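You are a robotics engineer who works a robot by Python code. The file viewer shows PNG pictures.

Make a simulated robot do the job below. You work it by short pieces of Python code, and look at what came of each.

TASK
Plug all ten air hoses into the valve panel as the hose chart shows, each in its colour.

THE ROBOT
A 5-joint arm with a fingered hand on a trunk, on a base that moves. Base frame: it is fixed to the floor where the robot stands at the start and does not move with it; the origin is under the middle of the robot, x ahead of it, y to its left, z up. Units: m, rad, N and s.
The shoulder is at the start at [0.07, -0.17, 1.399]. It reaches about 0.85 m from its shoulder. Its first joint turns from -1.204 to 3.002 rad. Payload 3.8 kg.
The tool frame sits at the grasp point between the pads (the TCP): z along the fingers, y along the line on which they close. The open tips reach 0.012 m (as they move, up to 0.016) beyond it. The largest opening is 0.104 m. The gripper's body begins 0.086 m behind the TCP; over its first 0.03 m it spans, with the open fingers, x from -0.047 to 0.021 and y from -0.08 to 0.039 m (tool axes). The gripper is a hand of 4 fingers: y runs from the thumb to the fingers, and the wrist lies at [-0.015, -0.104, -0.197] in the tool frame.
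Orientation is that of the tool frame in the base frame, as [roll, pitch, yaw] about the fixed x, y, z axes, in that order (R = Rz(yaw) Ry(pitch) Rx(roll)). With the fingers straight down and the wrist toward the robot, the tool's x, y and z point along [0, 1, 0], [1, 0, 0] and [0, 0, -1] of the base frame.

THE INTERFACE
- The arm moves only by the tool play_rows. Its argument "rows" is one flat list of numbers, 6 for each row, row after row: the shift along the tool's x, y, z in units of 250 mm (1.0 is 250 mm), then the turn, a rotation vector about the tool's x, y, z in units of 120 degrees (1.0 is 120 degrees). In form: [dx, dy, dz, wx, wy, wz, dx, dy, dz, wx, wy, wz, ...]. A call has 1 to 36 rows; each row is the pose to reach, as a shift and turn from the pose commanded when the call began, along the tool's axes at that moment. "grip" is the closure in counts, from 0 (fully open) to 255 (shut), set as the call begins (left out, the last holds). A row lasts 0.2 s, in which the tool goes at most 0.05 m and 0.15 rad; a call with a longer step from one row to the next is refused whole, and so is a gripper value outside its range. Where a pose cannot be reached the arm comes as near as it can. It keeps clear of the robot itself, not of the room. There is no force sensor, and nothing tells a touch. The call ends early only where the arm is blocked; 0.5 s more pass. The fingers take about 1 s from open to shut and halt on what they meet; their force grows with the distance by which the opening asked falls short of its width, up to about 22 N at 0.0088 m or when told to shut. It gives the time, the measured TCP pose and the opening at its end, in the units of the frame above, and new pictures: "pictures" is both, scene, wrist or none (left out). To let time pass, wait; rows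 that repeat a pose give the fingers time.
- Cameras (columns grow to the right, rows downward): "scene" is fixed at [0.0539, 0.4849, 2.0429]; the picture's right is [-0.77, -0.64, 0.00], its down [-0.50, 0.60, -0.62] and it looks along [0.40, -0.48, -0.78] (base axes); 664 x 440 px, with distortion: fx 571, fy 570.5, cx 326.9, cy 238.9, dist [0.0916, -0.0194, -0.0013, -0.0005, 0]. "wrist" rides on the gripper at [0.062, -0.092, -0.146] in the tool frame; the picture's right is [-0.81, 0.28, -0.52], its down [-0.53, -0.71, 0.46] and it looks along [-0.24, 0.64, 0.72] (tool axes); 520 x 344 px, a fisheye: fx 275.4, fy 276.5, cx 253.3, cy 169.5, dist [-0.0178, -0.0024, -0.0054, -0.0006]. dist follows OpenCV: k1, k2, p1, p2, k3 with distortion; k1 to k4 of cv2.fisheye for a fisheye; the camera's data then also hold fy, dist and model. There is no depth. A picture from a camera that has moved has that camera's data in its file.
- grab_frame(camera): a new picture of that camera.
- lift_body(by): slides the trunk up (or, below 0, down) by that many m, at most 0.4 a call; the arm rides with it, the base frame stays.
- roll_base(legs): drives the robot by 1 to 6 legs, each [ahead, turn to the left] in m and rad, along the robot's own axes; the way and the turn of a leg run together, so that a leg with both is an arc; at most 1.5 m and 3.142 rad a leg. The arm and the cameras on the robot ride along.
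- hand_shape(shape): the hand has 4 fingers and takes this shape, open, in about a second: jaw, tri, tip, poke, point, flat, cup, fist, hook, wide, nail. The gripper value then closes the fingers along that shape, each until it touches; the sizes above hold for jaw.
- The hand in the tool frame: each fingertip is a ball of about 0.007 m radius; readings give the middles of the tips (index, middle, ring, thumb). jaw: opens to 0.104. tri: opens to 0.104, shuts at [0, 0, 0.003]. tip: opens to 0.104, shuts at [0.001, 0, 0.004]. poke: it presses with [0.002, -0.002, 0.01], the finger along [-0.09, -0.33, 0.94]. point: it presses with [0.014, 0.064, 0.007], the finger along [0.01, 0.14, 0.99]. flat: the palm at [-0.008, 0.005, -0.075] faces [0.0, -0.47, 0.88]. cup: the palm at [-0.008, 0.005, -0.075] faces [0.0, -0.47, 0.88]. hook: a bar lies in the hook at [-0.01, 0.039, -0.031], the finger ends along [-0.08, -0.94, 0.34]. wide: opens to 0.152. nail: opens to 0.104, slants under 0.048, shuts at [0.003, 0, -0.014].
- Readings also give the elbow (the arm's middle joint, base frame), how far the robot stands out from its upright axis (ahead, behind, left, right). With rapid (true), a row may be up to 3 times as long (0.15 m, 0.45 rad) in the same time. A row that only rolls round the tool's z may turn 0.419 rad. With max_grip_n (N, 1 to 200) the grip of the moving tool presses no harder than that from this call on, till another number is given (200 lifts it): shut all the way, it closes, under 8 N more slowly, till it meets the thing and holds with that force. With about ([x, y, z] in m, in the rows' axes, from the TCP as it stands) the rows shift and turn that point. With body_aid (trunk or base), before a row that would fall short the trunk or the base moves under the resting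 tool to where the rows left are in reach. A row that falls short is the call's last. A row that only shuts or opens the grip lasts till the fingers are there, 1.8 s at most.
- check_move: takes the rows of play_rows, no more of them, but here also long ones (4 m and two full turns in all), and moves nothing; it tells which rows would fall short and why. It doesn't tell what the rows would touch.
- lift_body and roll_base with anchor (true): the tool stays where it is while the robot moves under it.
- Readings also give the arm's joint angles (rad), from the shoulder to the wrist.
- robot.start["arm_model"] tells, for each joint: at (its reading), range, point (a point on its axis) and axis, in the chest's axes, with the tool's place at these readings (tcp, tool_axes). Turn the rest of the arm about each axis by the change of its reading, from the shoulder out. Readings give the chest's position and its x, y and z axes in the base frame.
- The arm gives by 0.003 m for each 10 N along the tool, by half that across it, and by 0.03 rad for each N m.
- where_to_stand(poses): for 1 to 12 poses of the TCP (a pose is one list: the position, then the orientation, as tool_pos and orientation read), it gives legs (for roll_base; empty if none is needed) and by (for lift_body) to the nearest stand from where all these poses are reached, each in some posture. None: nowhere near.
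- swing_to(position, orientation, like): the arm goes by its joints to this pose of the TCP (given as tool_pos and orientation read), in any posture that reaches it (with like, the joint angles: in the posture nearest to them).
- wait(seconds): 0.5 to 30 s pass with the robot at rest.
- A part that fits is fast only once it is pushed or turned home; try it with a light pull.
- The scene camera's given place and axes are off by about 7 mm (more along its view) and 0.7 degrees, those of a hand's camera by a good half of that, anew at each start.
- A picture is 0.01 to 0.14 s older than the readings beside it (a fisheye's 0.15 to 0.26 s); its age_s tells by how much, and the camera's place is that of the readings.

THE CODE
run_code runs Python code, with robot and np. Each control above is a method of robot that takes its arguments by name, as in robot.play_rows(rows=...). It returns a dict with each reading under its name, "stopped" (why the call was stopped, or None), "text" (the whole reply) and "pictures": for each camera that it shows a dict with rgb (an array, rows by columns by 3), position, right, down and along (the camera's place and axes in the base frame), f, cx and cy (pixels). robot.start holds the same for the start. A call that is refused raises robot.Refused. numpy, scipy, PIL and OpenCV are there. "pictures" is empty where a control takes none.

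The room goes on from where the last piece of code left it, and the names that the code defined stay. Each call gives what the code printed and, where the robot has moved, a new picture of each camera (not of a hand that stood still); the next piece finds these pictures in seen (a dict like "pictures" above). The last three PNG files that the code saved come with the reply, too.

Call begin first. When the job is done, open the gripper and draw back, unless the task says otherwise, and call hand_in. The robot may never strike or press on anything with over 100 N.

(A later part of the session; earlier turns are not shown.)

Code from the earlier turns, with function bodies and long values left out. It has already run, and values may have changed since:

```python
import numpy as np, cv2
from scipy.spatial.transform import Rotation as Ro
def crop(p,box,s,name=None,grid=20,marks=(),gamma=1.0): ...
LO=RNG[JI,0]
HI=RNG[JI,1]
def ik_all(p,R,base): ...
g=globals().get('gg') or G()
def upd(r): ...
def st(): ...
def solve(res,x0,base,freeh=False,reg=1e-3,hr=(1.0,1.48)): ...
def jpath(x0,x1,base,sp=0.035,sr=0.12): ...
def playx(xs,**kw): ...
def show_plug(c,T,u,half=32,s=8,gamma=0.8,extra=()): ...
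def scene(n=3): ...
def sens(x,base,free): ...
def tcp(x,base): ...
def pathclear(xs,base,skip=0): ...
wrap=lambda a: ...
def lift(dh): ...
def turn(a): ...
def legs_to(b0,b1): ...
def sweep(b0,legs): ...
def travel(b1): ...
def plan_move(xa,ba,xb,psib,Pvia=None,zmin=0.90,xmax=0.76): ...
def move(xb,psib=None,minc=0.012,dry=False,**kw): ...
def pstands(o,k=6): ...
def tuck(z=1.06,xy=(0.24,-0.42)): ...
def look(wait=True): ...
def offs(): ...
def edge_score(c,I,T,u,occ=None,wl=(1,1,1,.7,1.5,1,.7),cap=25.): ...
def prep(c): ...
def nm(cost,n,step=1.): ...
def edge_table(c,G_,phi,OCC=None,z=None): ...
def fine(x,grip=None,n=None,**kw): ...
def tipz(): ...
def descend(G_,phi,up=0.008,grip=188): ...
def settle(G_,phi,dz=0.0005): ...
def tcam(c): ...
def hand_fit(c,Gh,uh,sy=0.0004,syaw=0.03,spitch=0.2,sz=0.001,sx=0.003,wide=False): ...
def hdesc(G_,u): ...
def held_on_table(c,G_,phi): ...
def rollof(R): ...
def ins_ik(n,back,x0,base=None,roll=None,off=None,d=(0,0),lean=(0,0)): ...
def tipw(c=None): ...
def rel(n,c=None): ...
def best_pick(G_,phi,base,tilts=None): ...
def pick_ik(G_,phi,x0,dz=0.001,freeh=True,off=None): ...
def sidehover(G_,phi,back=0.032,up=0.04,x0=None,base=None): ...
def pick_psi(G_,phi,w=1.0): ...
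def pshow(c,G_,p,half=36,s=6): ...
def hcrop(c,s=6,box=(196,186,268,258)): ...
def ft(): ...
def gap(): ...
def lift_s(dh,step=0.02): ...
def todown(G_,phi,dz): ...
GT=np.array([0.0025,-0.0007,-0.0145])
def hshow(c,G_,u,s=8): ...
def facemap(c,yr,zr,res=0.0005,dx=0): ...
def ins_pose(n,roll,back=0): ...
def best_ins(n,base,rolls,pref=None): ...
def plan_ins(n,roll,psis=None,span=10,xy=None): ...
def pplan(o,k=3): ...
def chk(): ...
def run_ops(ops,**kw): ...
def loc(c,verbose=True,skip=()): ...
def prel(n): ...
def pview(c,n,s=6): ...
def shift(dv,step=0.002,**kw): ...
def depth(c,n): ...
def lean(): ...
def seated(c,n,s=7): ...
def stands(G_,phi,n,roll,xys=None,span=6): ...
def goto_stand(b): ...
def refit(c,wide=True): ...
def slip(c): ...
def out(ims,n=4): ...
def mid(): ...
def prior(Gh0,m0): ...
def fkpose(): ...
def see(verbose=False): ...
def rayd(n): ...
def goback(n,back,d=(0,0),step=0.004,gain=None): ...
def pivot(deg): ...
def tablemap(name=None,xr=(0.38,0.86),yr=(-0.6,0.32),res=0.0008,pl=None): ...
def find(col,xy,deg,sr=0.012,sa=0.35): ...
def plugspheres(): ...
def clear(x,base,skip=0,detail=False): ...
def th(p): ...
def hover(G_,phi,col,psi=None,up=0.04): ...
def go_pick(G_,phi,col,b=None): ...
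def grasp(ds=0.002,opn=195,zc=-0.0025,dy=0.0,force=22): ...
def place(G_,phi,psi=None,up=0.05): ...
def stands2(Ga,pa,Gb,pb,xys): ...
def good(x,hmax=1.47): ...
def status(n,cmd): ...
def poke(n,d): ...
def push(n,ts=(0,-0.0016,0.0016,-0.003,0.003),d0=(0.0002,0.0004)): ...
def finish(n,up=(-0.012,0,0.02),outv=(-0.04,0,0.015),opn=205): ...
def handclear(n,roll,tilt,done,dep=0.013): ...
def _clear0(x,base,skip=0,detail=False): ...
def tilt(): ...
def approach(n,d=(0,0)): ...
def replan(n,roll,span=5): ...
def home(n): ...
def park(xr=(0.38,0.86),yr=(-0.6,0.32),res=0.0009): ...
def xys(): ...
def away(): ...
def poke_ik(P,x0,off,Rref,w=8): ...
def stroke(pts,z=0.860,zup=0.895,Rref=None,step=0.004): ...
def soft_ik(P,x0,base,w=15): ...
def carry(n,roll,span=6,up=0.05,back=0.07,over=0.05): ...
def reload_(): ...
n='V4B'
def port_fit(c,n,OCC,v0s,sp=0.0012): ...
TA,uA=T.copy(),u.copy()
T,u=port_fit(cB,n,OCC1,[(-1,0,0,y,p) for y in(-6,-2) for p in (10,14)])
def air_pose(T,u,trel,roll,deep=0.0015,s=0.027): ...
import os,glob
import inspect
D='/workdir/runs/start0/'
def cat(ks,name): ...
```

View /workdir/runs/start0/a4.txt

```text
     1	#### 28
     2	
     3	def shift(dv,step=0.002,**kw):
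     4	    """move the plug by dv (panel axes: in, left, up), keeping its axis; roll is free"""
     5	    p0,Ra=fkw(g.x,g.base); Th=g.Gh+.026*g.uh; T0=p0+Ra@Th; a0=Ra@g.uh; dv=NP@np.array(dv,float); k=int(np.ceil(np.linalg.norm(dv)/step-1e-6)) or 1; xs=[]; x=g.x
     6	    for t in np.linspace(0,1,k+1)[1:]:
     7	        x,e=solve(lambda p,R:np.r_[(p+R@Th-T0-dv*t)*1000,(R@g.uh-a0)*100],x,g.base,reg=0.02); xs.append(x)
     8	    return playx(xs,**kw)
     9	def depth(c,n):
    10	    Gh,uh=hand_fit(c,g.Gh,g.uh,sx=0.01,wide=True); print(hdesc(Gh,uh),'| tip vs port',(NP.T@(c['tp']+c['tR']@(Gh+.026*uh)-PORT[n])*1000).round(1)); return Gh,uh
    11	
    12	#### 29
    13	
    14	def lean(): return round(float(-(g.cax[0,2]-0.0003)*1000),1)
    15	def seated(c,n,s=7):
    16	    """depth of the plug in port n, from its outline"""
    17	    I=prep(c); u=NP[:,0]; ds=np.arange(0.002,0.0111,0.0002); sc=[]
    18	    for d in ds:
    19	        e,a,L=edge_score(c,I,PORT[n]+u*d,u,wl=(0,.5,.5,.5,2,0,1.5),cap=25.); sc.append(e.sum())
    20	    d=g.dep=ds[int(np.argmax(sc))]; print(n,'depth %.1f mm'%(d*1000))
    21	    return show_plug(c,PORT[n]+u*0.009,u,half=36,s=s,gamma=.7)
    22	
    23	#### 30
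    24	
    25	GN=np.array([0.0045,-.003,-.0118]); UN=np.array([np.cos(.32),0,np.sin(.32)])
    26	def stands(G_,phi,n,roll,xys=None,span=6):
    27	    g.Gh,g.uh=GN.copy(),UN.copy(); o=[]
    28	    xys=xys or [tuple(g.base[:2])]+[(x,y) for x in(-0.06,0,0.06) for y in np.arange(-0.38,0.3,0.075)]
    29	    for xy in xys:
    30	        bs=[(xy[0],xy[1],a) for a in np.radians(np.arange(0,125,2.5))]; bs=[b for b in bs if base_clear(b)>0.02]
    31	        pk=[(b,best_pick(G_,phi,b,(g.tilt,))) for b in bs]; pk=[a for a in pk if a[1]]
    32	        if not pk: continue
    33	        ii=[(b,best_ins(n,b,(roll,roll-span,roll+span),roll)) for b in bs]; ii=[a for a in ii if a[1]]
    34	        mv=0.35*(np.linalg.norm(np.array(xy)-g.base[:2])>0.01)
    35	        c=[(mv+v[0]+w[0]+abs(b2[2]-b[2])*1.2+0.1*np.abs(v[1]-w[1]).sum()+max(0,.9-w[1][2])*1.5+max(0,w[1][5]-1.42)*10+0.05*abs(w[2]-roll),b,b2[2],v,w) for b,v in pk for b2,w in ii]
    36	        if c: o.append(min(c,key=lambda a:a[0]))
    37	    o.sort(key=lambda a:a[0]); return o
    38	def away():
    39	    """hand up and back from the panel"""
    40	    P=tcp(g.x,g.base); Q=np.array([min(P[0],0.66),P[1],max(P[2],1.03)])
    41	    if np.linalg.norm(Q-P)>0.01: goj(posik(Q,g.x,g.base)[0],0.01)
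    42	def goto_stand(b):
    43	    if np.linalg.norm(np.array(b[:2])-g.base[:2])>0.012:
    44	        g.sp,g.sr=0.04,0.13; away(); lift(max(0,1.40-g.x[5])); tuck(); travel(b)
    45	def go_pick(G_,phi,col,b=None):
    46	    g.sp,g.sr=0.04,0.13
    47	    if b is not None: goto_stand(b)
    48	    away()
    49	    o=pick_psi(G_,phi,0)
    50	    if not o: raise Exception('no pick heading')
    51	    psi=min(o,key=lambda a:a[0]+2*abs(a[1]-(g.base[2] if b is None else b[2])))[1]
    52	    c,G2,p2=hover(G_,phi,col,psi); g.pk=(G2,p2,col); return pshow(c,G2,p2)
    53	def grasp(ds=0.002,opn=195,zc=-0.0025,dy=0.0):
    54	    G2,p2,col=g.pk; Gg=G2-ds*uof(p2)+dy*uof(p2+np.pi/2); g.sp,g.sr=0.02,0.09
    55	    x,e=pick_ik(Gg,p2,np.r_[g.x[:5],g.x[5]-0.04],dz=0,off=offs())
    56	    if np.abs(e[:3]).max()>.5 or abs(e[3])>2.5 or abs(e[4])>4 or abs(e[5])>4: raise Exception('poor ik %s'%e)
    57	    upd(robot.play_rows(rows=[0]*6,grip=opn)); playx(jpath(g.x,np.r_[x[:5],g.x[5]],g.base,0.015,0.08)); lift(x[5]+0.008-g.x[5]); c=look()
    58	    G3,p3=fit_table(c,col,G2,p2,sr=0.002,sa=.05,occ=OCC1); G3,p3=edge_table(c,G3,p3,OCC1); print('refit',((G3-G2)*1000).round(1),np.degrees(p3-p2).round(1))
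    59	    if np.linalg.norm(G3-G2)>0.004 or abs(p3-p2)>0.12: G3,p3=G2,p2; print('kept hover fit')
    60	    ims=[pshow(c,G3,p3,s=5)]; Gg=G3-ds*uof(p3)+dy*uof(p3+np.pi/2)
    61	    x,e=pick_ik(Gg,p3,g.x,dz=0.006,freeh=False,off=offs()); x2,e2=pick_ik(Gg,p3,x,dz=zc,freeh=False,off=offs())
    62	    if abs(e2[4])>2.5 or abs(e2[3])>1.5 or abs(e2[5])>3:
    63	        xf,ef=pick_ik(Gg,p3,g.x,dz=0,off=offs()); print('trunk fix',e2.round(1),round(xf[5]-g.x[5],4))
    64	        if xf[5]-g.x[5]<-0.012:
    65	            fine(pick_ik(Gg,p3,g.x,dz=0.006+g.x[5]-xf[5],freeh=False,off=offs())[0])
    66	        if abs(xf[5]-g.x[5])>0.005: lift(xf[5]-g.x[5]); look()
    67	        x,e=pick_ik(Gg,p3,g.x,dz=0.006,freeh=False,off=offs()); x2,e2=pick_ik(Gg,p3,x,dz=zc,freeh=False,off=offs())
    68	    playx(jpath(g.x,x,g.base,.004,.03)+jpath(x,x2,g.base,.003,.03)); c=look(); print('down',e2.round(1),tipz())
    69	    if 0.858<np.mean(tipz())<0.861:
    70	        fine(pick_ik(Gg,p3,g.x,dz=np.mean(tipz())-ZA-0.002,freeh=False,off=offs())[0]); c=look(); print('down2',tipz())
    71	    if np.mean(tipz())>0.8588 or max(tipz())>0.8602: out(ims+[pshow(c,G3,p3,s=5)]); lift(0.02); raise Exception('tips not down')
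    72	    upd(robot.play_rows(rows=[0]*6*5,grip=255,max_grip_n=10)); cg=look()
    73	    m0=mid(); Gh0,uh0=held_on_table(cg,G3,p3); print('shut',ft(),hdesc(Gh0,uh0)); ims.append(hshow(cg,Gh0,uh0,6))
    74	    lift(0.008); lift(0.014); upd(robot.play_rows(rows=[0]*6*2,grip=255,max_grip_n=22)); c=look()
    75	    f=np.array(g.r['fingertips']); g.G0=prior(Gh0,m0); g.u0=uh0
    76	    g.Gh,g.uh=hand_fit(c,g.G0,uh0); print('up',ft(),hdesc(g.Gh,g.uh)); ims.append(hshow(c,g.Gh,g.uh,6))
    77	    g.hold=True; chk(); g.G0,g.u0=g.Gh.copy(),g.uh.copy()
    78	    return ims
    79	def refit(c,wide=True):
    80	    g.Gh,g.uh=hand_fit(c,g.G0,g.u0,wide=wide); print('hand',hdesc(g.Gh,g.uh)); return hshow(c,g.Gh,g.uh,6)
    81	def carry(n,roll,span=6,up=0.05):
    82	    g.sp,g.sr=0.022,0.09; o=plan_ins(n,roll,span=span); pplan(o,1)
    83	    if not o: raise Exception('no insertion plan')
    84	    g.plan=o[0]; lift(min(up,1.485-g.x[5])); chk(); move(o[0][3],o[0][1])
    85	    upd(robot.play_rows(rows=[0]*6,grip=255,max_grip_n=200)); c=see(True); im=refit(c); prel(n); return [im]
    86	def approach(n,d=(0,0)):
    87	    x,e,r=ins_ik(n,-0.014,g.x,off=offs(),d=d); cl=clear(x,g.base,2); print('final roll %.1f clear %.3f err %.2f'%(r,cl,e))
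    88	    if cl<0.002 or e>0.5: raise Exception('replan')
    89	    goback(n,0.02,d,step=.008); c=loc(look()); refit(c,False); prel(n)
    90	    goback(n,0.005,d); c=loc(look()); prel(n); return [pview(c,n,5)]
    91	def slip(c):
    92	    t=tcam(c); I=prep(t); ey=np.cross(np.cross(g.uh,[0,1,0]),g.uh); ey/=np.linalg.norm(ey); best=(-1,0,0)
    93	    for s in np.arange(-0.001,0.0111,0.00025):
    94	        for y in np.arange(-0.003,0.0031,0.0005):
    95	            P,Q,L=plug_edges(t,g.Gh+(.026-s)*g.uh+y*ey,g.uh); k=L==4; a=proj(t,P[k]); nn=proj(t,Q[k])-a; nn/=np.linalg.norm(nn,axis=1)[:,None]
    96	            A=samp(I,(a+1.2*nn)*3+1); B=samp(I,(a-1.2*nn)*3+1); ok=OCC2[a[:,1].round().astype(int),a[:,0].round().astype(int)]==0
    97	            sat=lambda X:X.max(1)-X.min(1)
    98	            v=(A.mean(1)-B.mean(1)) if g.pk[2]=='black' else (sat(B)-sat(A))
    99	            v=(v*ok).sum()
   100	            if v>best[0]: best=(v,s,y)
   101	    return best[1],best[2]
   102	def status(n,cmd):
   103	    c=loc(look(),False); e,a=rel(n); s,y=slip(c); print('cmd %.0f hand %s slip %.1f side %.1f depth %.1f lean %.1f gap %.1f'%(cmd*1000,(e*1000).round(1),s*1000,y*1000,(e[0]-s)*1000,lean()-g.l0,gap()*1000)); return c,e[0]-s,s
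   104	def push(n,d=(0,0)):
   105	    g.l0=lean(); goback(n,-0.003,d,step=.002); g.cmd=0.003; c,dep,s=status(n,g.cmd); ims=[pview(c,n,5)]
   106	    if dep<0.0012: print('NOT ENTERED'); return ims,False
   107	    for st_ in (0.003,0.003,0.003,0.003,0.002,0.002,0.002,0.002):
   108	        shift((st_,0,0)); g.cmd+=st_; c,dep,s=status(n,g.cmd)
   109	        if g.cmd<0.0061 and dep<0.0028: print('NOT ENTERED'); return ims+[pview(c,n,5)],False
   110	        if dep>0.0072 and lean()-g.l0>1.3: return ims+[pview(c,n,5)],True
   111	        if s>0.008 or lean()-g.l0>5.5 or gap()<0.016: break
   112	    print('NO CLICK'); return ims+[pview(c,n,5)],False
   113	def finish(n,up=(-0.012,0,0.02),out=(-0.04,0,0.015),opn=190):
   114	    b=(lean()-g.l0+1.1)*0.0029; shift((-b,0,0)); g.cmd-=b; c,dep,s=status(n,g.cmd)
   115	    if dep<0.007: print('CAME OUT?'); return [pview(c,n,5)]
   116	    shift((max(0.0005,-(lean()-g.l0)*0.003),0,0)); g.hold=False
   117	    upd(robot.play_rows(rows=[0]*6*2,grip=opn)); shift(up,step=.005); shift(out,step=.01); DONE[n]=g.pk[2]; c=see()
   118	    return [seated(c,n,5)]
   119	def out(ims,n=4): g.k+=1; tile(ims,min(n,len(ims)),'o%d.png'%g.k)
   120	
   121	def mid(): f=np.array(g.r['fingertips']); return (f[0]+f[3])/2
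   122	def prior(Gh0,m0):
   123	    a=Gh0+mid()-m0; b=mid()+np.array([0,-.0011,.0027]); b[0]=a[0]; print('priors',(a*1000).round(1),(b*1000).round(1)); return (a+b)/2
   124	
   125	#### 32
   126	
   127	def pivot(deg):
   128	    """lean the hand about the pinch; the plug keeps its place"""
   129	    p0,Ra=fkw(g.x,g.base); G0=p0+Ra@g.Gh; a0=Ra@g.uh; xs=[]; x=g.x; k=int(abs(deg)/2.5)+1
   130	    for t in np.linspace(0,1,k+1)[1:]:
   131	        u=Ry(-np.radians(deg*t))@g.uh
   132	        x,e=solve(lambda p,R:np.r_[(p+R@g.Gh-G0)*1000,(R@u-a0)*100],x,g.base,reg=0.02); xs.append(x)
   133	        if e>0.7: raise Exception('pivot ik %s'%e)
   134	    print('pivot roll %.1f -> %.1f'%(np.degrees(rollof(Ra)),np.degrees(rollof(fkw(x,g.base)[1]))))
   135	    if pathclear(xs,g.base,2)<0: raise Exception('pivot clear')
   136	    playx(xs); g.uh=u
   137	
   138	#### 33
   139	
   140	def tablemap(name=None,xr=(0.38,0.86),yr=(-0.6,0.32),res=0.0008,pl=None):
   141	    g.S=scene(); im=ortho(g.S,ZA,xr,yr,res); d=ImageDraw.Draw(im); f=lambda X:((yr[1]-X[1])/res,(xr[1]-X[0])/res)
   142	    for key,(G_,p_,col) in (pl or {}).items():
   143	        d.line([f(G_+.03*uof(p_)),f(G_+.05*uof(p_))],fill='magenta'); d.text(f(G_+.06*uof(p_)),key,fill='white')
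   144	    g.k+=1; im.save(name or 'o%d.png'%g.k); return im
   145	def find(col,xy,deg,sr=0.012,sa=0.35):
   146	    G_,p=fit_table(g.S,col,xy,np.radians(deg),sr=sr,sa=sa); print(col,G_[:2],round(np.degrees(p))); return G_,p,col
   147	
   148	#### 34
   149	
   150	def plugspheres():
   151	    P=[];r=[]
   152	    for n in DONE:
   153	        for s,rr in ((.006,.006),(.014,.006),(.022,.006),(.031,.004),(.042,.003)): P.append(PORT[n]-NP[:,0]*s); r.append(rr)
   154	    return np.array(P).reshape(-1,3),np.array(r)
   155	_clear0=globals().get('_clear0') or clear
   156	def clear(x,base,skip=0,detail=False):
   157	    d0=_clear0(x,base,skip,detail); P,rr,_=spheres(x,base); Q,r=plugspheres()
   158	    d=(np.linalg.norm(P[:,None]-Q[None],axis=2)-r[None]).min(1)-rr
   159	    if detail: return np.minimum(d0,d)
   160	    return min(d0,d.min()+(0.002 if skip==2 else 0))
   161	
   162	#### 35
   163	
   164	g.rev=False
   165	def th(p): return p+np.pi*g.rev
   166	def hover(G_,phi,col,psi=None,up=0.04):
   167	    b=np.array([g.base[0],g.base[1],g.base[2] if psi is None else psi]); v=best_pick(G_,th(phi),b)
   168	    if v is None: raise Exception('no pick here')
   169	    x=v[1].copy(); x[5]+=up; x=sidehover(G_,th(phi),x0=x,base=b,back=0.036+0.006*g.rev); dh=min(0.08,1.485-x[5]); x[5]+=dh
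   170	    if dh<0.06: xa=posik(tcp(x,b)+[0,0,0.06-dh],x,b)[0]
   171	    upd(robot.play_rows(rows=[0]*6,grip=190))
   172	    if dh<0.06: move(xa,b[2]); goj(x,0.005)
   173	    else: move(x,b[2])
   174	    lift(-dh); c=look()
   175	    G1,p1=fit_table(c,col,G_,phi,sr=0.006,occ=OCC1); G2,p2=edge_table(c,G1,p1,OCC1); print('plug',G2,np.degrees(p2).round(1),'moved',((G2-G_)*1000).round(1))
   176	    return c,G2,p2
   177	def go_pick(G_,phi,col,b=None):
   178	    g.sp,g.sr=0.04,0.13
   179	    if b is not None: goto_stand(b)
   180	    away(); o=pick_psi(G_,th(phi),0)
   181	    if not o: raise Exception('no pick heading')
   182	    psi=min(o,key=lambda a:a[0]+2*abs(a[1]-(g.base[2] if b is None else b[2])))[1]
   183	    c,G2,p2=hover(G_,phi,col,psi); g.pk=(G2,p2,col); return pshow(c,G2,p2,s=5)
   184	def grasp(ds=0.002,opn=195,zc=-0.0025,dy=0.0,force=22):
   185	    G2,p2,col=g.pk; tg=lambda G_,p:G_-ds*uof(p)+dy*uof(p+np.pi/2); Gg=tg(G2,p2); g.sp,g.sr=0.02,0.09
   186	    x,e=pick_ik(Gg,th(p2),np.r_[g.x[:5],g.x[5]-0.04],dz=0,off=offs())
   187	    if np.abs(e[:3]).max()>.5 or abs(e[3])>2.5 or abs(e[4])>4 or abs(e[5])>4: raise Exception('poor ik %s'%e)
   188	    if g.x[5]-x[5]<0.03: lift(min(x[5]+0.035,1.487)-g.x[5])
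   189	    upd(robot.play_rows(rows=[0]*6,grip=opn)); playx(jpath(g.x,np.r_[x[:5],g.x[5]],g.base,0.015,0.08)); lift(x[5]+0.009-g.x[5]); c=look()
   190	    G3,p3=fit_table(c,col,G2,p2,sr=0.002,sa=.05,occ=OCC1); G3,p3=edge_table(c,G3,p3,OCC1); print('refit',((G3-G2)*1000).round(1),np.degrees(p3-p2).round(1))
   191	    if np.linalg.norm(G3-G2)>0.004 or abs(p3-p2)>0.12: G3,p3=G2,p2; print('kept hover fit')
   192	    ims=[pshow(c,G3,p3,s=5)]; Gg=tg(G3,p3); t3=th(p3)
   193	    two=lambda:(lambda x:(x,*pick_ik(Gg,t3,x,dz=zc,freeh=False,off=offs())))(pick_ik(Gg,t3,g.x,dz=0.006,freeh=False,off=offs())[0])
   194	    x,x2,e2=two()
   195	    if abs(e2[4])>2.5 or abs(e2[3])>1.5 or abs(e2[5])>3:
   196	        xf,ef=pick_ik(Gg,t3,g.x,dz=0,off=offs()); print('trunk fix',e2.round(1),round(xf[5]-g.x[5],4))
   197	        if xf[5]-g.x[5]<-0.006: fine(pick_ik(Gg,t3,g.x,dz=0.005+g.x[5]-xf[5],freeh=False,off=offs())[0])
   198	        if abs(xf[5]-g.x[5])>0.005: lift(xf[5]-g.x[5]); look()
   199	        x,x2,e2=two()
   200	    playx(jpath(g.x,x,g.base,.004,.03)+jpath(x,x2,g.base,.003,.03)); c=look(); print('down',e2.round(1),tipz())
   201	    if 0.8586<np.mean(tipz())<0.862:
   202	        fine(pick_ik(Gg,t3,g.x,dz=np.mean(tipz())-ZA-0.002,freeh=False,off=offs())[0]); c=look(); print('down2',tipz())
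   203	    if np.mean(tipz())>0.8602 or max(tipz())>0.8618: out(ims+[pshow(c,G3,p3,s=5)]); lift(0.025); raise Exception('tips not down')
   204	    upd(robot.play_rows(rows=[0]*6*5,grip=255,max_grip_n=10)); cg=look(); m0=mid()
   205	    Gh0,uh0=held_on_table(cg,G3,p3); print('shut',ft(),hdesc(Gh0,uh0)); ims.append(hshow(cg,Gh0,uh0,5))
   206	    lift(0.008); lift(0.014); upd(robot.play_rows(rows=[0]*6*2,grip=255,max_grip_n=force)); c=look()
   207	    g.G0=prior(Gh0,m0); g.u0=uh0
   208	    g.Gh,g.uh=hand_fit(c,g.G0,uh0); print('up',ft(),hdesc(g.Gh,g.uh)); ims.append(hshow(c,g.Gh,g.uh,5))
   209	    g.hold=True; chk(); g.G0,g.u0=g.Gh.copy(),g.uh.copy()
   210	    return ims
   211	def place(G_,phi,psi=None,up=0.05):
   212	    """set the held plug down with its sleeve at G_, pointing along phi"""
   213	    G_=np.array([G_[0],G_[1],ZA]); o=pick_psi(G_,th(phi),1.0)
   214	    if psi is not None: o.sort(key=lambda a:a[0]+3*abs(a[1]-psi))
   215	    _,psi,x=o[0]; x=x.copy(); dh=min(up,1.487-x[5]); x[5]+=dh
   216	    lift(min(up-0.015,1.487-g.x[5])); chk(); move(x,psi); look()
   217	    x,e=pick_ik(G_,th(phi),np.r_[g.x[:5],g.x[5]-dh],dz=0.002,off=offs()); fine(x); lift(x[5]+0.004-g.x[5]); look()
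   218	    fine(pick_ik(G_,th(phi),g.x,dz=0.002,freeh=False,off=offs())[0]); look(); print('placed',tipz())
   219	    g.hold=False; upd(robot.play_rows(rows=[0]*6*2,grip=195)); lift(min(0.07,1.487-g.x[5]))
   220	def stands2(Ga,pa,Gb,pb,xys):
   221	    o=[]
   222	    for xy in xys:
   223	        bs=[(xy[0],xy[1],a) for a in np.radians(np.arange(0,125,4))]; bs=[b for b in bs if base_clear(b)>0.02]
   224	        A=[(b,best_pick(Ga,th(pa),b,(g.tilt,))) for b in bs]; A=[a for a in A if a[1]]
   225	        if not A: continue
   226	        B=[(b,best_pick(Gb,th(pb),b,(g.tilt,))) for b in bs]; B=[a for a in B if a[1]]
   227	        mv=0.35*(np.linalg.norm(np.array(xy)-g.base[:2])>0.01)
   228	        c=[(mv+v[0]+w[0]+abs(b2[2]-b[2])*1.2+0.15*np.abs(v[1]-w[1]).sum(),b,b2[2],v,w) for b,v in A for b2,w in B]
   229	        if c: o.append(min(c,key=lambda a:a[0]))
   230	    o.sort(key=lambda a:a[0]); return o
   231	
   232	def good(x,hmax=1.47): return margin(x)>0.07 and 1.02<x[5]<hmax and x[2]>0.45 and abs(x[1])>0.2
   233	
   234	def rehover():
   235	    G_,phi,col=g.pk; P=tcp(g.x,g.base)
   236	    if P[2]<0.89: lift(min(0.896-P[2],1.487-g.x[5]))
   237	    goj(sidehover(G_,th(phi),back=0.036),0.005); c=look()
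   238	    G1,p1=fit_table(c,col,G_,phi,sr=0.006,occ=OCC1); G2,p2=edge_table(c,G1,p1,OCC1); print('plug',G2,np.degrees(p2).round(1),'moved',((G2-G_)*1000).round(1)); g.pk=(G2,p2,col); return pshow(c,G2,p2,s=5)
   239	
   240	
```

View /workdir/runs/start0/a5.txt

```text
     1	#### 36
     2	
     3	def status(n,cmd):
     4	    c=see(); e,a=rel(n); L=lean()-g.l0; vis=(NP.T@(c['position']-PORT[n]))[0]<0.003
     5	    s,y=slip(c) if vis else (0.0011*L,0)
     6	    print('cmd %.1f hand %s %s %.1f side %.1f depth %.1f lean %.1f gap %.1f'%(cmd*1000,(e*1000).round(1),'slip' if vis else 'est',s*1000,y*1000,(e[0]-s)*1000,L,gap()*1000)); return c,e[0]-s,s
     7	def poke(n,d):
     8	    g.l0=lean(); goback(n,0.002,d,step=.002); shift((0.0058,0,0)); g.cmd=0.0038; c,dep,s=status(n,g.cmd); L=lean()-g.l0
     9	    return c,(dep>0.0016 and L<0.9) or dep>0.0026
    10	def home(n):
    11	    for st_ in (0.003,0.003,0.003,0.002,0.002,0.002,0.002,0.002):
    12	        shift((st_,0,0)); g.cmd+=st_; c,dep,s=status(n,g.cmd); L=lean()-g.l0
    13	        if g.cmd<0.0071 and dep<0.0024: print('NOT ENTERED'); return c,None
    14	        if dep>0.0074 and L>1.8: return c,True
    15	        if s>0.008 or L>4.8 or gap()<0.016: break
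    16	    print('NO CLICK'); return c,False
    17	def push(n,ts=(0,-0.0016,0.0016,-0.003,0.003),d0=(0.0006,0.0004)):
    18	    ims=[]
    19	    for t in ts:
    20	        d=np.array(d0)+rayd(n)*t
    21	        if ims: goback(n,0.004,d,gain=1); see()
    22	        c,ok=poke(n,d); ims.append(pview(c,n,3.5))
    23	        if ok:
    24	            c,ok=home(n)
    25	            if ok is not None: ims.append(pview(c,n,3.5)); return ims[-2:],ok
    26	        print('not entered at',t); shift((-g.cmd-0.004,0,0)); c=see(); chk(); refit(c,False)
    27	    return ims[-2:],False
    28	def finish(n,up=(-0.012,0,0.02),outv=(-0.04,0,0.015),opn=205):
    29	    b=(lean()-g.l0+0.6)*0.0028; shift((-b,0,0)); g.cmd-=b; c,dep,s=status(n,g.cmd)
    30	    if lean()-g.l0<-0.3: shift((-(lean()-g.l0)*0.002,0,0))
    31	    g.hold=False; upd(robot.play_rows(rows=[0]*6*2,grip=opn)); t=np.degrees(np.arctan2(g.uh[2],g.uh[0]))
    32	    if t<19: pivot(22-t)
    33	    c=see(); im=seated(c,n,4)
    34	    if g.dep<0.0072: print('NOT SEATED'); return [im]
    35	    shift(up,step=.005); shift(outv,step=.01); DONE[n]=g.pk[2]; c=see(True)
    36	    return [im,seated(c,n,4)]
    37	
    38	#### 37
    39	
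    40	SHELF=[((0.455,0.335,0),(0.52,0.41,2.2)),((0.83,0.325,0),(0.95,0.41,2.2)),((0.455,0.336,1.15),(0.95,1.5,2.2)),((0.455,0.335,0),(0.95,1.5,0.88)),((0.455,0.385,0),(0.95,1.5,2.2)),((-1,-2,0),(1,-1.25,1.1))]
    41	def _clear0(x,base,skip=0,detail=False):
    42	    P,rr,Pb=spheres(x,base)
    43	    Q=(P-P0F)@NP; dd=np.maximum(BLO[None]-Q[:,None],Q[:,None]-BHI[None]); db=(np.linalg.norm(np.maximum(dd,0),axis=2)+np.minimum(dd.max(2),0)).min(1)
    44	    dt=boxd(P,(0.39,-0.6,0.7),(1,0.34,ZT))
    45	    if skip: dt[:NF]=1
    46	    d=np.min([db,dt]+[boxd(P,*b) for b in SHELF],0)-rr
    47	    ds=boxd(Pb[:-1],(-.15,-.16,-1.5),(.2,.16,.45))-rr[:-1]
    48	    if detail: return d
    49	    if skip==2: return min(d[NF:].min(),ds.min(),d[:NF].min()+0.008)
    50	    return min(d.min(),ds.min())
    51	
    52	#### 38
    53	
    54	def tilt(): return np.degrees(np.arctan2(g.uh[2],g.uh[0]))
    55	def approach(n,d=(0,0)):
    56	    x,e,r=ins_ik(n,-0.006 if tilt()<17 else -0.014,g.x,off=offs(),d=d); cl=clear(x,g.base,2); print('final roll %.1f clear %.3f err %.2f elbow %.2f'%(r,cl,e,x[2]))
    57	    if cl<0.003 or e>0.4: raise Exception('replan')
    58	    goback(n,0.028,d,step=.008); c=see(True); refit(c,False); prel(n)
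    59	    goback(n,0.014,d,step=.005); c=see(True); refit(c,False); prel(n)
    60	    goback(n,0.004,d); c=see(True); prel(n); return [pview(c,n,4)]
    61	def replan(n,roll,span=5):
    62	    o=plan_ins(n,roll,span=span); pplan(o,1); g.plan=o[0]
    63	    x=o[0][3]; dpsi=o[0][1]-g.base[2]
    64	    if dpsi<-0.02: goj(posik(tcp(g.x,g.base)-[0.02,0,0],g.x,g.base)[0],0.01)
    65	    move(x,o[0][1]); c=see(True); im=refit(c); prel(n); return [im]
    66	def home(n):
    67	    for k,st_ in enumerate((0.003,0.003,0.003,0.002,0.002,0.002,0.002,0.002)):
    68	        shift((st_,0,0)); g.cmd+=st_; c,dep,s=status(n,g.cmd); L=lean()-g.l0
    69	        if k==0:
    70	            if dep<0.0024: print('NOT ENTERED'); return c,None
    71	            if tilt()<17: pivot(22-tilt()); g.u0=g.uh.copy(); c,dep,s=status(n,g.cmd)
    72	            continue
    73	        if dep>0.0074 and L>1.8: return c,True
    74	        if s>0.008 or L>4.8 or gap()<0.016: break
    75	    print('NO CLICK'); return c,False
    76	
    77	#### 39
    78	
    79	def park(xr=(0.38,0.86),yr=(-0.6,0.32),res=0.0009):
    80	    g.sp,g.sr=0.04,0.13; away(); lift(max(0,1.40-g.x[5])); tuck()
    81	    if g.base[2]>0.5:
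    82	        a=0.3-g.base[2]; bs=sweep(g.base,[[0,a]])
    83	        if min(base_clear(b) for b in bs)>0 and min(clear(g.x,b) for b in bs)>0.04: turn(a)
    84	    tablemap(xr=xr,yr=yr,res=res)
    85	def xys(): return [tuple(g.base[:2])]+[(x,y) for x in(-0.06,0,0.05,0.09) for y in np.arange(-0.45,0.31,0.075)]
    86	
    87	def away():
    88	    P=tcp(g.x,g.base)
    89	    for dy in (0,-0.04,-0.08,-0.12):
    90	        if P[1]>0.08 and dy==0: continue
    91	        Q=np.array([min(P[0],0.66),P[1]+dy,max(P[2],1.03)])
    92	        if np.linalg.norm(Q-P)<0.01: return
    93	        x=posik(Q,g.x,g.base)[0]; xs=jpath(g.x,x,g.base)
    94	        if pathclear(xs,g.base)>min(0.015,clear(g.x,g.base)-0.002) and clear(x,g.base)>0.035: playx(xs); return
    95	    raise Exception('no way out')
    96	
    97	def refit(c,wide=True):
    98	    u=g.u0.copy(); u[1]=0.5*(u[1]-0.02); u/=np.linalg.norm(u)
    99	    g.Gh,g.uh=hand_fit(c,g.G0,u,wide=True,syaw=0.04); print('hand',hdesc(g.Gh,g.uh)); return hshow(c,g.Gh,g.uh,5)
   100	def toport(n,roll,span=4,up=0.05):
   101	    ims=carry(n,roll,span=span,up=up)
   102	    x,e,r=ins_ik(n,-0.006 if tilt()<17 else -0.014,g.x,off=offs())
   103	    if e>0.3 or abs(r-roll)>span+3 or clear(x,g.base,2)<0.004 or margin(x)<0.05: print('replanning',e,r); ims=replan(n,roll,span)
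   104	    return ims+approach(n)
   105	
   106	def travel(b1):
   107	    C=[l for l in legs_to(g.base,b1)]
   108	    for ang in np.radians(np.arange(-20,131,10)):
   109	        for L in (0.08,0.14,0.2,0.27,0.35):
   110	            v=np.array([b1[0]-L*np.cos(ang),b1[1]-L*np.sin(ang),ang])
   111	            if v[0]<-0.3: continue
   112	            for l in legs_to(g.base,v)[:1]: C.append(l+[[L,0],[0,wrap(b1[2]-ang)]])
   113	    C.sort(key=lambda l:sum(abs(a)*2+abs(b) for a,b in l)+0.15*len(l))
   114	    for legs in C:
   115	        bs=sweep(g.base,legs)
   116	        if max(b[2] for b in bs)>2.2 or min(b[2] for b in bs)<-0.5: continue
   117	        if min(base_clear(b) for b in bs)>0.004 and min(clear(g.x,b) for b in bs)>0.045: break
   118	    else: raise Exception('travel blocked')
   119	    legs=[[float(a),float(b)] for a,b in legs if abs(a)+abs(b)>0.004]; print('legs',np.round(legs,2).tolist())
   120	    if legs: upd(robot.roll_base(legs=legs))
   121	    if abs(wrap(b1[2]-g.base[2]))>0.012: turn(wrap(b1[2]-g.base[2]))
   122	def goto_stand(b):
   123	    if np.linalg.norm(np.array(b[:2])-g.base[:2])>0.012:
   124	        g.sp,g.sr=0.04,0.13; away(); lift(max(0,1.40-g.x[5])); tuck()
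   125	        psi=b[2]
   126	        while clear(g.x,(b[0],b[1],psi))<0.06: psi-=0.1
   127	        travel((b[0],b[1],psi))
   128	
   129	def toport(n,roll,span=4,up=0.05):
   130	    g.uh=np.array([np.cos(.28),0,np.sin(.28)])
   131	    ims=carry(n,roll,span=span,up=up)
   132	    x,e,r=ins_ik(n,-0.006 if tilt()<17 else -0.014,g.x,off=offs())
   133	    if e>0.3 or abs(r-roll)>span+3 or clear(x,g.base,2)<0.005 or margin(x)<0.05: print('replanning',e,r); ims=replan(n,roll,span)
   134	    return ims+approach(n)
   135	
   136	def base_clear(b):
   137	    P=(OBST-np.array(b[:2]))@Rz(b[2])[:2,:2]
   138	    return (np.maximum(boxd(P,(-.272,-.309),(.29,.309)),np.linalg.norm(P,axis=1)-0.375)-0.03).min()
   139	
   140	#### 40
   141	
   142	BC=np.array([0.0026,0.0003,0.0034])
   143	def poke_ik(P,x0,off,Rref,w=8):
   144	    dp,dR=off
   145	    return solve(lambda p,R:np.r_[(p+dp+dR@R@BC-P)*1000,Ro.from_matrix(R@Rref.T).as_rotvec()*w],x0,g.base,reg=0.3)
   146	def stroke(pts,z=0.860,zup=0.895,Rref=None,step=0.004):
   147	    look(); off=offs(); Rref=fkw(g.x,g.base)[1] if Rref is None else Rref
   148	    x=poke_ik(np.array([*pts[0],zup]),g.x,off,Rref)[0]; playx(jpath(g.x,x,g.base,.015,.08)); look(); off=offs()
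   149	    x=poke_ik(np.array([*pts[0],z+0.008]),g.x,off,Rref)[0]; playx(jpath(g.x,x,g.base,.008,.05)); look(); off=offs()
   150	    W=[np.array([*pts[0],z+0.008])]+[np.array([*p,z]) for p in pts]+[np.array([*pts[-1],zup])]; xs=[]; x=g.x
   151	    for a,b in zip(W[:-1],W[1:]):
   152	        for t in np.linspace(0,1,int(np.ceil(np.linalg.norm(b-a)/step))+1)[1:]: x=poke_ik(a+(b-a)*t,x,off,Rref)[0]; xs.append(x)
   153	    cl=min(clear(v,g.base,4) for v in xs); zz=[np.degrees(np.arccos(-fkw(v,g.base)[1][2,2])) for v in xs]; print('stroke clear %.3f lean %.0f..%.0f'%(cl,min(zz),max(zz)))
   154	    if cl<0.005: raise Exception('stroke clear')
   155	    playx(xs)
   156	
   157	#### 41
   158	
   159	def soft_ik(P,x0,base,w=15):
   160	    Rr=fkw(x0,base)[1]
   161	    return solve(lambda p,R:np.r_[(p+R@GT-P)*1000,Ro.from_matrix(R@Rr.T).as_rotvec()*w],x0,base,reg=0.3)[0]
   162	def carry(n,roll,span=6,up=0.05,back=0.07,over=0.05):
   163	    g.sp,g.sr=0.022,0.09; o=plan_ins(n,roll,span=span); pplan(o,1)
   164	    if not o: raise Exception('no insertion plan')
   165	    g.plan=o[0]; xp=o[0][3]; b=np.r_[g.base[:2],o[0][1]]; P=tcp(xp,b)
   166	    xw=soft_ik(np.array([P[0]-back,P[1],max(P[2]+over*(P[2]<1.05),0.985)]),xp,b)
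   167	    if up>0:
   168	        want=0.95-tcp(g.x,g.base)[2]; dh=min(want,1.485-g.x[5]); lift(dh); chk()
   169	        if want-dh>0.01: goj(soft_ik(tcp(g.x,g.base)+[0,0,want-dh],g.x,g.base),0.005)
   170	    move(xw,b[2],zmin=0.935,xmax=0.70); xp=np.r_[xp[:5],g.x[5]]
   171	    xp,e,r=ins_ik(n,0.05,xp); xs=jpath(g.x,xp,g.base,0.015,0.07)
   172	    if pathclear(xs,g.base)<0.008: raise Exception('no way in')
   173	    playx(xs); chk()
   174	    upd(robot.play_rows(rows=[0]*6,grip=255,max_grip_n=200)); c=see(True); im=refit(c); prel(n); return [im]
   175	
   176	
```

```python
import dis
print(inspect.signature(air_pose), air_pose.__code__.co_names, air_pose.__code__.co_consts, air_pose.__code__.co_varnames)
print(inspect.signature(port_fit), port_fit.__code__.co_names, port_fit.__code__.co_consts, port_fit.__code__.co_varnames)
print(T,u,TA,uA,n); st()
c=see(True); S=scene()
out([crop(c,(130,120,330,270),3,gamma=.75),crop(S,(180,120,480,400),2,gamma=.8)],2)
```

```text
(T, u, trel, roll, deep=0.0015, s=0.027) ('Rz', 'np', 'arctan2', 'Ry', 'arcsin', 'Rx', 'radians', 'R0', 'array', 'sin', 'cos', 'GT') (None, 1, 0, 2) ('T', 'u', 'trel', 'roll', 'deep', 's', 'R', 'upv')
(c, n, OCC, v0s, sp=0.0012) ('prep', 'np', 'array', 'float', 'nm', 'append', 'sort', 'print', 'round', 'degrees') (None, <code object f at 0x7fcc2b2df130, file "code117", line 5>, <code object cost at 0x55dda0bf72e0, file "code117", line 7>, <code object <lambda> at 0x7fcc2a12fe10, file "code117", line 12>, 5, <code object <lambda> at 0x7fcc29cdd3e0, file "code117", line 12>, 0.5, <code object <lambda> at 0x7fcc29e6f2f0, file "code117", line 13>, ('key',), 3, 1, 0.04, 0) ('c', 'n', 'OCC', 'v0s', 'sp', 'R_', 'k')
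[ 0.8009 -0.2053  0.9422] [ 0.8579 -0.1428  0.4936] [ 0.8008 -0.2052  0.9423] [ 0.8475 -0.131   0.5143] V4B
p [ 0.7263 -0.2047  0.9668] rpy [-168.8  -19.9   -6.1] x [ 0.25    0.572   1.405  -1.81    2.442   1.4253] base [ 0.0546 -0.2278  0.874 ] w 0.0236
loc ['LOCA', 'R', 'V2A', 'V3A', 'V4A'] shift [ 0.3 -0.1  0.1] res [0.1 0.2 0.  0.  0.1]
at 1007 s; pictures: scene, wrist, o43.png
```

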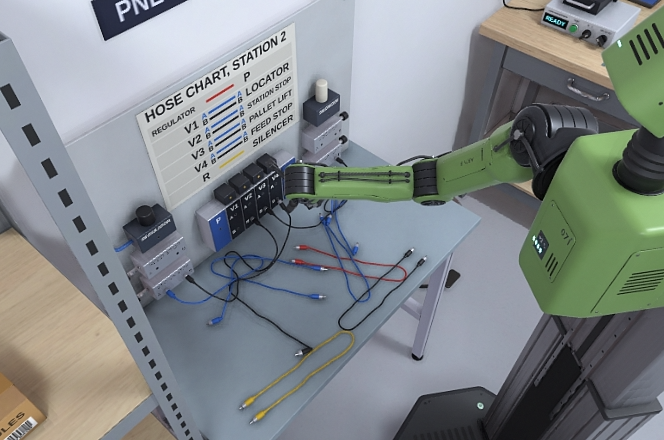

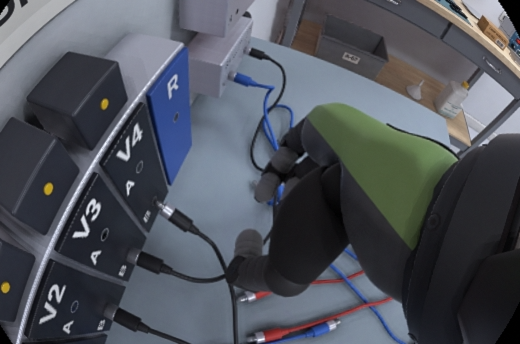

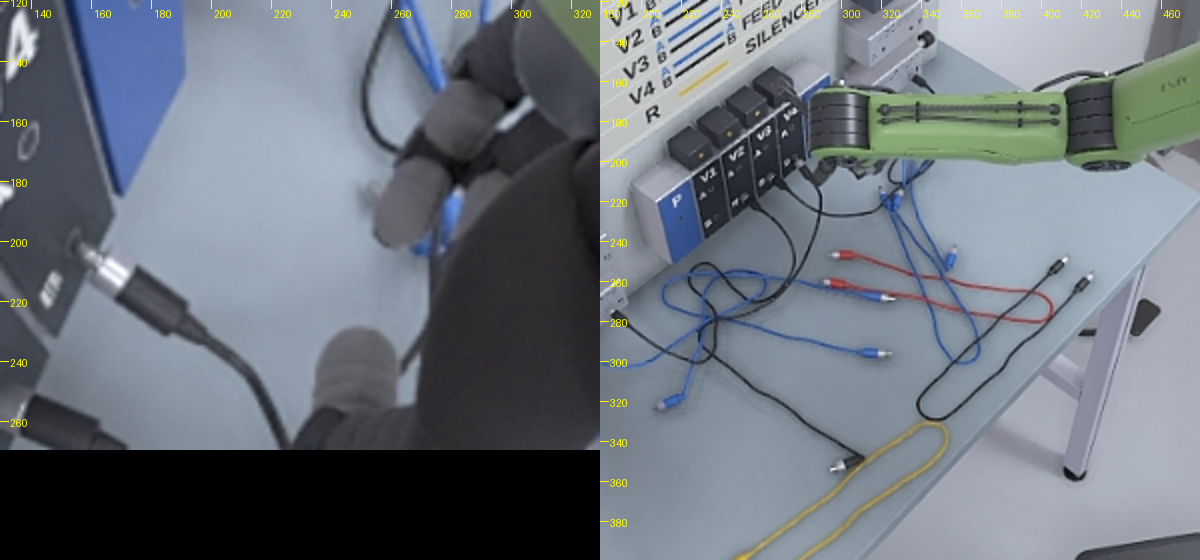

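```python
OCCA=np.zeros((344,520),np.uint8)
cv2.fillPoly(OCCA,[np.array([(304,113),(520,125),(520,344),(220,344),(222,262),(232,245),(238,228),(250,228),(262,236),(267,236),(272,204),(254,202),(252,188),(282,130)])],1)
import pprint
dis.dis(air_pose) if False else None
p_,R_,upv=air_pose(T,u,16,20); print(p_,upv, R_@GT+p_, T-0.027*u)
for psi in (0.70,0.79,0.874,0.96,1.05):
  b=np.r_[g.base[:2],psi]
  for trel in (10,16,20):
    o=[]
    for roll in range(0,46,3):
        p_,R_,upv=air_pose(T,u,trel,roll)
        for x in ik_all(p_,R_,b):
            if good(x): o.append((roll,x.round(2).tolist(),round(clear(x,b,2)*1000),round(sens(x,b,u)[0]),round(sens(x,b,u)[1])))
    print(psi,trel,[a for a in o if a[2]>=3][:3])
```

```text
[ 0.7874 -0.1981  0.9163] [-0.5137 -0.2612  0.8172] [ 0.7786 -0.201   0.9276] [ 0.7778 -0.2014  0.9289]
0.7 10 [(33, [0.39, 0.54, 1.68, -1.68, 2.45, 1.23], 8, 6, 2), (36, [0.31, 0.5, 1.57, -1.45, 2.5, 1.3], 9, 6, 2), (39, [0.25, 0.47, 1.42, -1.21, 2.53, 1.36], 11, 7, 2)]
0.7 16 [(36, [0.38, 0.57, 1.78, -1.68, 2.53, 1.19], 10, 6, 3), (39, [0.28, 0.54, 1.69, -1.46, 2.59, 1.26], 10, 6, 3), (42, [0.23, 0.51, 1.59, -1.27, 2.62, 1.31], 11, 7, 3)]
0.7 20 [(39, [0.33, 0.58, 1.81, -1.59, 2.62, 1.19], 12, 6, 3), (42, [0.26, 0.56, 1.74, -1.42, 2.66, 1.24], 11, 6, 3), (45, [0.2, 0.54, 1.65, -1.25, 2.69, 1.29], 12, 6, 3)]
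0.79 10 [(27, [0.34, 0.64, 1.68, -1.75, 2.53, 1.23], 5, 6, 3), (30, [0.25, 0.6, 1.59, -1.55, 2.59, 1.3], 6, 6, 3), (33, [0.21, 0.58, 1.5, -1.38, 2.62, 1.34], 6, 7, 3)]
0.79 16 [(30, [0.31, 0.68, 1.77, -1.74, 2.62, 1.2], 7, 6, 3), (33, [0.22, 0.65, 1.7, -1.55, 2.69, 1.26], 8, 6, 3), (36, [0.16, 0.63, 1.63, -1.39, 2.73, 1.3], 9, 6, 3)]
0.79 20 [(33, [0.27, 0.7, 1.81, -1.68, 2.71, 1.2], 8, 6, 3), (36, [0.19, 0.68, 1.75, -1.51, 2.77, 1.24], 9, 6, 3), (39, [0.13, 0.66, 1.7, -1.37, 2.81, 1.28], 10, 6, 3)]
0.874 10 [(21, [0.27, 0.72, 1.65, -1.79, 2.62, 1.25], 3, 6, 3), (24, [0.2, 0.68, 1.57, -1.62, 2.67, 1.3], 3, 6, 3), (27, [0.16, 0.66, 1.5, -1.47, 2.71, 1.34], 4, 7, 3)]
0.874 16 [(24, [0.22, 0.76, 1.74, -1.77, 2.72, 1.23], 5, 6, 3), (27, [0.16, 0.73, 1.69, -1.64, 2.77, 1.26], 4, 6, 3), (30, [0.12, 0.71, 1.63, -1.5, 2.81, 1.3], 5, 6, 3)]
0.874 20 [(24, [0.3, 0.81, 1.84, -1.9, 2.71, 1.16], 4, 6, 3), (27, [0.19, 0.78, 1.79, -1.73, 2.8, 1.21], 5, 6, 3), (30, [0.11, 0.76, 1.74, -1.58, 2.86, 1.25], 7, 6, 3)]
0.96 10 [(30, [0.06, 0.65, 1.25, -1.15, 2.84, 1.43], 3, 8, 3), (33, [0.05, 0.63, 1.16, -1.01, 2.85, 1.46], 8, 9, 3)]
0.96 16 [(18, [0.13, 0.82, 1.67, -1.78, 2.82, 1.25], 3, 6, 3), (21, [0.08, 0.79, 1.62, -1.65, 2.87, 1.29], 4, 6, 3)]
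0.96 20 [(21, [0.08, 0.85, 1.72, -1.75, 2.9, 1.24], 3, 6, 3)]
1.05 10 []
1.05 16 []
1.05 20 []
at 1007 s; pictures: none, as the robot has not moved
```

```python
print(LO,HI)
lib42='''
def air_ik(T,u,trel,x0,stand=0,off=None,roll=None,deep=0.0015,s=0.027):
    dp,dR=off or (np.zeros(3),np.eye(3)); t=np.radians(trel); uh=np.array([np.cos(t),0,np.sin(t)]); vh=np.array([np.sin(t),0,-np.cos(t)])
    def res(p,R):
        p=p+dp; R=dR@R; upv=R@vh; r=np.r_[(p+R@GT-(T-s*u+(stand-deep)*upv))*1000,(R@uh-u)*100]
        if roll is not None:
            Rr=air_pose(T,u,trel,roll)[1]; r=np.r_[r,Ro.from_matrix(R@Rr.T).as_rotvec()@u*10]
        return r
    x,e=solve(res,x0,g.base,roll is not None,reg=0.02,hr=(1.1,1.482)); return x,e
'''
open(D+'lib42.py','w').write(lib42); exec(lib42)
xt,e=air_ik(T,u,13,np.array([0.1,0.64,1.42,-1.22,2.8,1.38]),roll=34); print(xt,e,clear(xt,g.base,2))
xs_,e=air_ik(T,u,13,xt,stand=0.028); print(xs_,e,clear(xs_,g.base,2),tcp(xs_,g.base))
xw=soft_ik(tcp(xs_,g.base)+[-0.025,0,0.02],xs_,g.base); print(xw,tcp(xw,g.base))
g.sp,g.sr=0.02,0.09
move(xw,dry=True)
```

```text
[-1.1519 -0.4014  0.0349 -2.0071 -3.002 ] [2.9671 2.5656 2.5133 2.0071 3.002 ]
[ 0.0734  0.6411  1.4288 -1.2139  2.8066  1.3794] 5.35103584055836e-07 0.009396510476914387
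[ 0.0334  0.6745  1.5459 -1.3552  2.826   1.3794] 7.395529357289274e-07 0.03005285696478694 [ 0.7645 -0.2128  0.9487]
[-0.0315  0.697   1.6987 -1.4601  2.8717  1.3794] [ 0.7394 -0.2128  0.9687]
move al clear 0.049 box [ 0.73 -0.22  0.97] [ 0.74 -0.21  1.01]
at 1007 s; pictures: none, as the robot has not moved
```

```python
upd(robot.play_rows(rows=[0]*6,grip=192))
move(xw); c=see(True)
xs_,e=air_ik(T,u,13,g.x,stand=0.026,off=offs()); print(xs_,e); playx(jpath(g.x,xs_,g.base,.008,.05)); c=see(True)
pit0=np.arcsin(u[2]); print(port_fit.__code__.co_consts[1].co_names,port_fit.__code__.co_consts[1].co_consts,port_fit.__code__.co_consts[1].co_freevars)
out([show_plug(c,T,u,half=45,s=6,gamma=.7)])
```

```text
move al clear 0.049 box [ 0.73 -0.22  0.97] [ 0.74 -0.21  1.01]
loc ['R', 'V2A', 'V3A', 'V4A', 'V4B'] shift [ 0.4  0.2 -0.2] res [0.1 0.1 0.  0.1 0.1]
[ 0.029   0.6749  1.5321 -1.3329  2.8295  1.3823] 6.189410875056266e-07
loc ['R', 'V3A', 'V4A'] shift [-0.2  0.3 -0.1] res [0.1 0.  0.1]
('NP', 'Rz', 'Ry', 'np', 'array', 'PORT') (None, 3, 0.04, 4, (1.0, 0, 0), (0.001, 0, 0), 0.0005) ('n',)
at 1013 s; pictures: scene, wrist, o44.png
```

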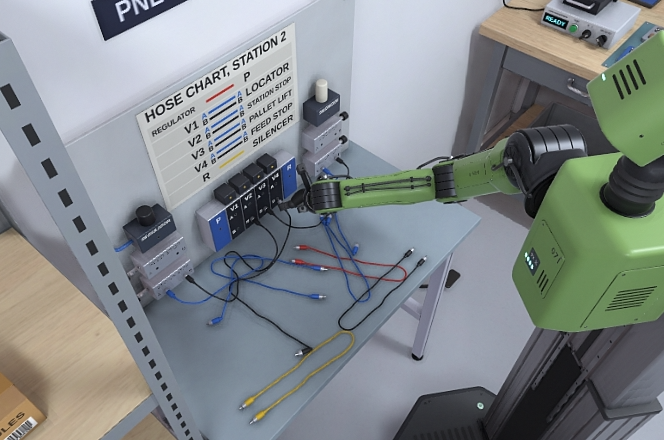

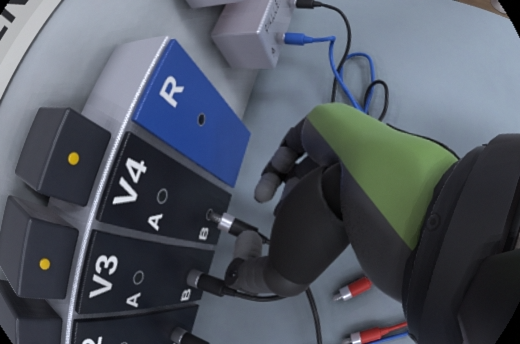

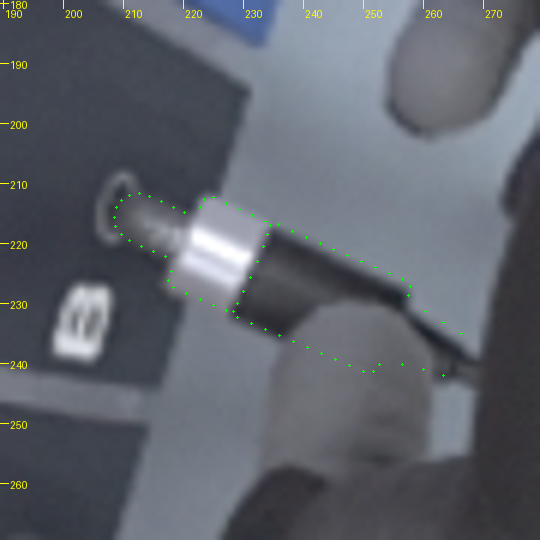

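```python
ims=[]
for sd in (0.012,0.0):
    xs_,e=air_ik(T,u,13,g.x,stand=sd,off=offs()); print(xs_,round(e,3),clear(xs_,g.base,2)); playx(jpath(g.x,xs_,g.base,.004,.03)); c=see(True)
    ims.append(show_plug(c,T,u,half=45,s=6,gamma=.7))
print(hdesc(g.Re.T@(T-.026*u-g.pe),g.Re.T@u),ft())
out(ims)
```

```text
[ 0.0503  0.6583  1.4728 -1.2651  2.818   1.3823] 0.0 0.020726553099984953
loc ['R', 'V3A', 'V4A'] shift [-0.1 -0.2 -0.2] res [0.  0.  0.1]
[ 0.0687  0.6425  1.4232 -1.2035  2.8093  1.3823] 0.0 0.011403830938097971
loc ['R', 'V3A', 'V4A'] shift [0.4 0.6 0.2] res [0. 0. 0.]
G [  3.8  -0.8 -15.9] tilt 13.2 yaw -0.2 tip [ 29.1  -0.9 -10. ] idx [  2.3  19.9 -12.9] th [  1.2 -20.6 -14.9] gap 40.6
at 1016 s; pictures: scene, wrist, o45.png
```

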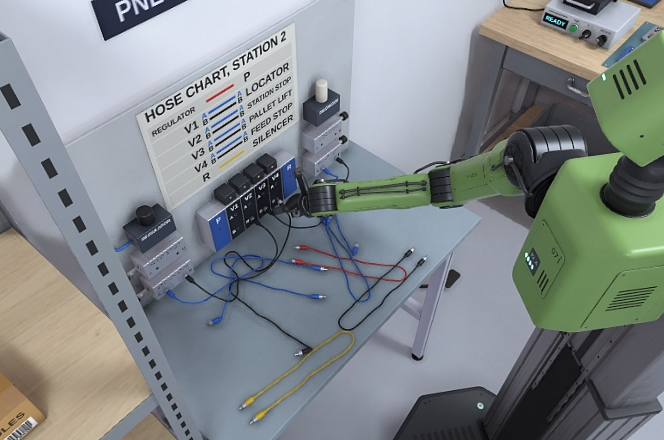

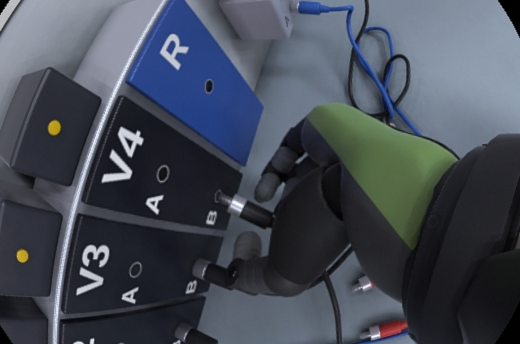

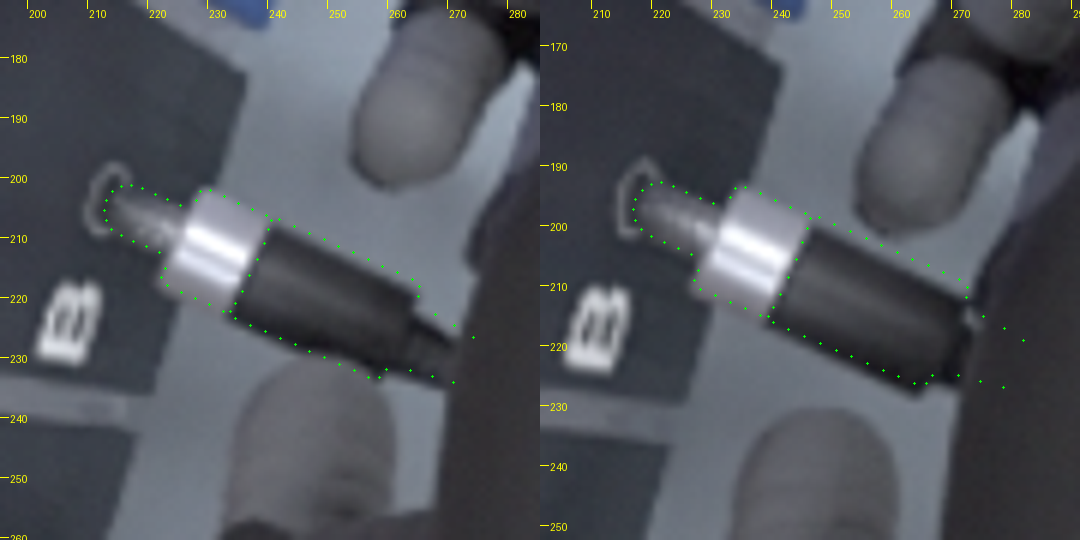

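```python
Gh0=g.Re.T@(T-.026*u-g.pe); uh0=g.Re.T@u
upd(robot.play_rows(rows=[0]*6*5,grip=255,max_grip_n=10)); c=see(); print(ft())
G1,u1=hand_fit(c,Gh0,uh0,sy=0.001,sz=0.0015,syaw=0.05); print(hdesc(G1,u1)); ims=[hshow(c,G1,u1,6)]
upd(robot.play_rows(rows=[0]*6*2,grip=255,max_grip_n=200)); c=see(); print(ft())
G2,u2=hand_fit(c,G1,u1,sy=0.001,sz=0.0015,syaw=0.05); print(hdesc(G2,u2)); ims.append(hshow(c,G2,u2,6))
out(ims)
```

```text
idx [  4.2   6.8 -13. ] th [  2.9 -12.3 -15. ] gap 19.2
G [  3.6   0.3 -16.4] tilt 20.5 yaw 0.4 tip [27.9  0.5 -7.3]
idx [  5.    2.5 -13.8] th [  2.   -6.7 -14.4] gap 9.7
G [  5.4   1.1 -18. ] tilt 21.1 yaw -1.2 tip [29.7  0.6 -8.7]
at 1020 s; pictures: scene, wrist, o46.png
```

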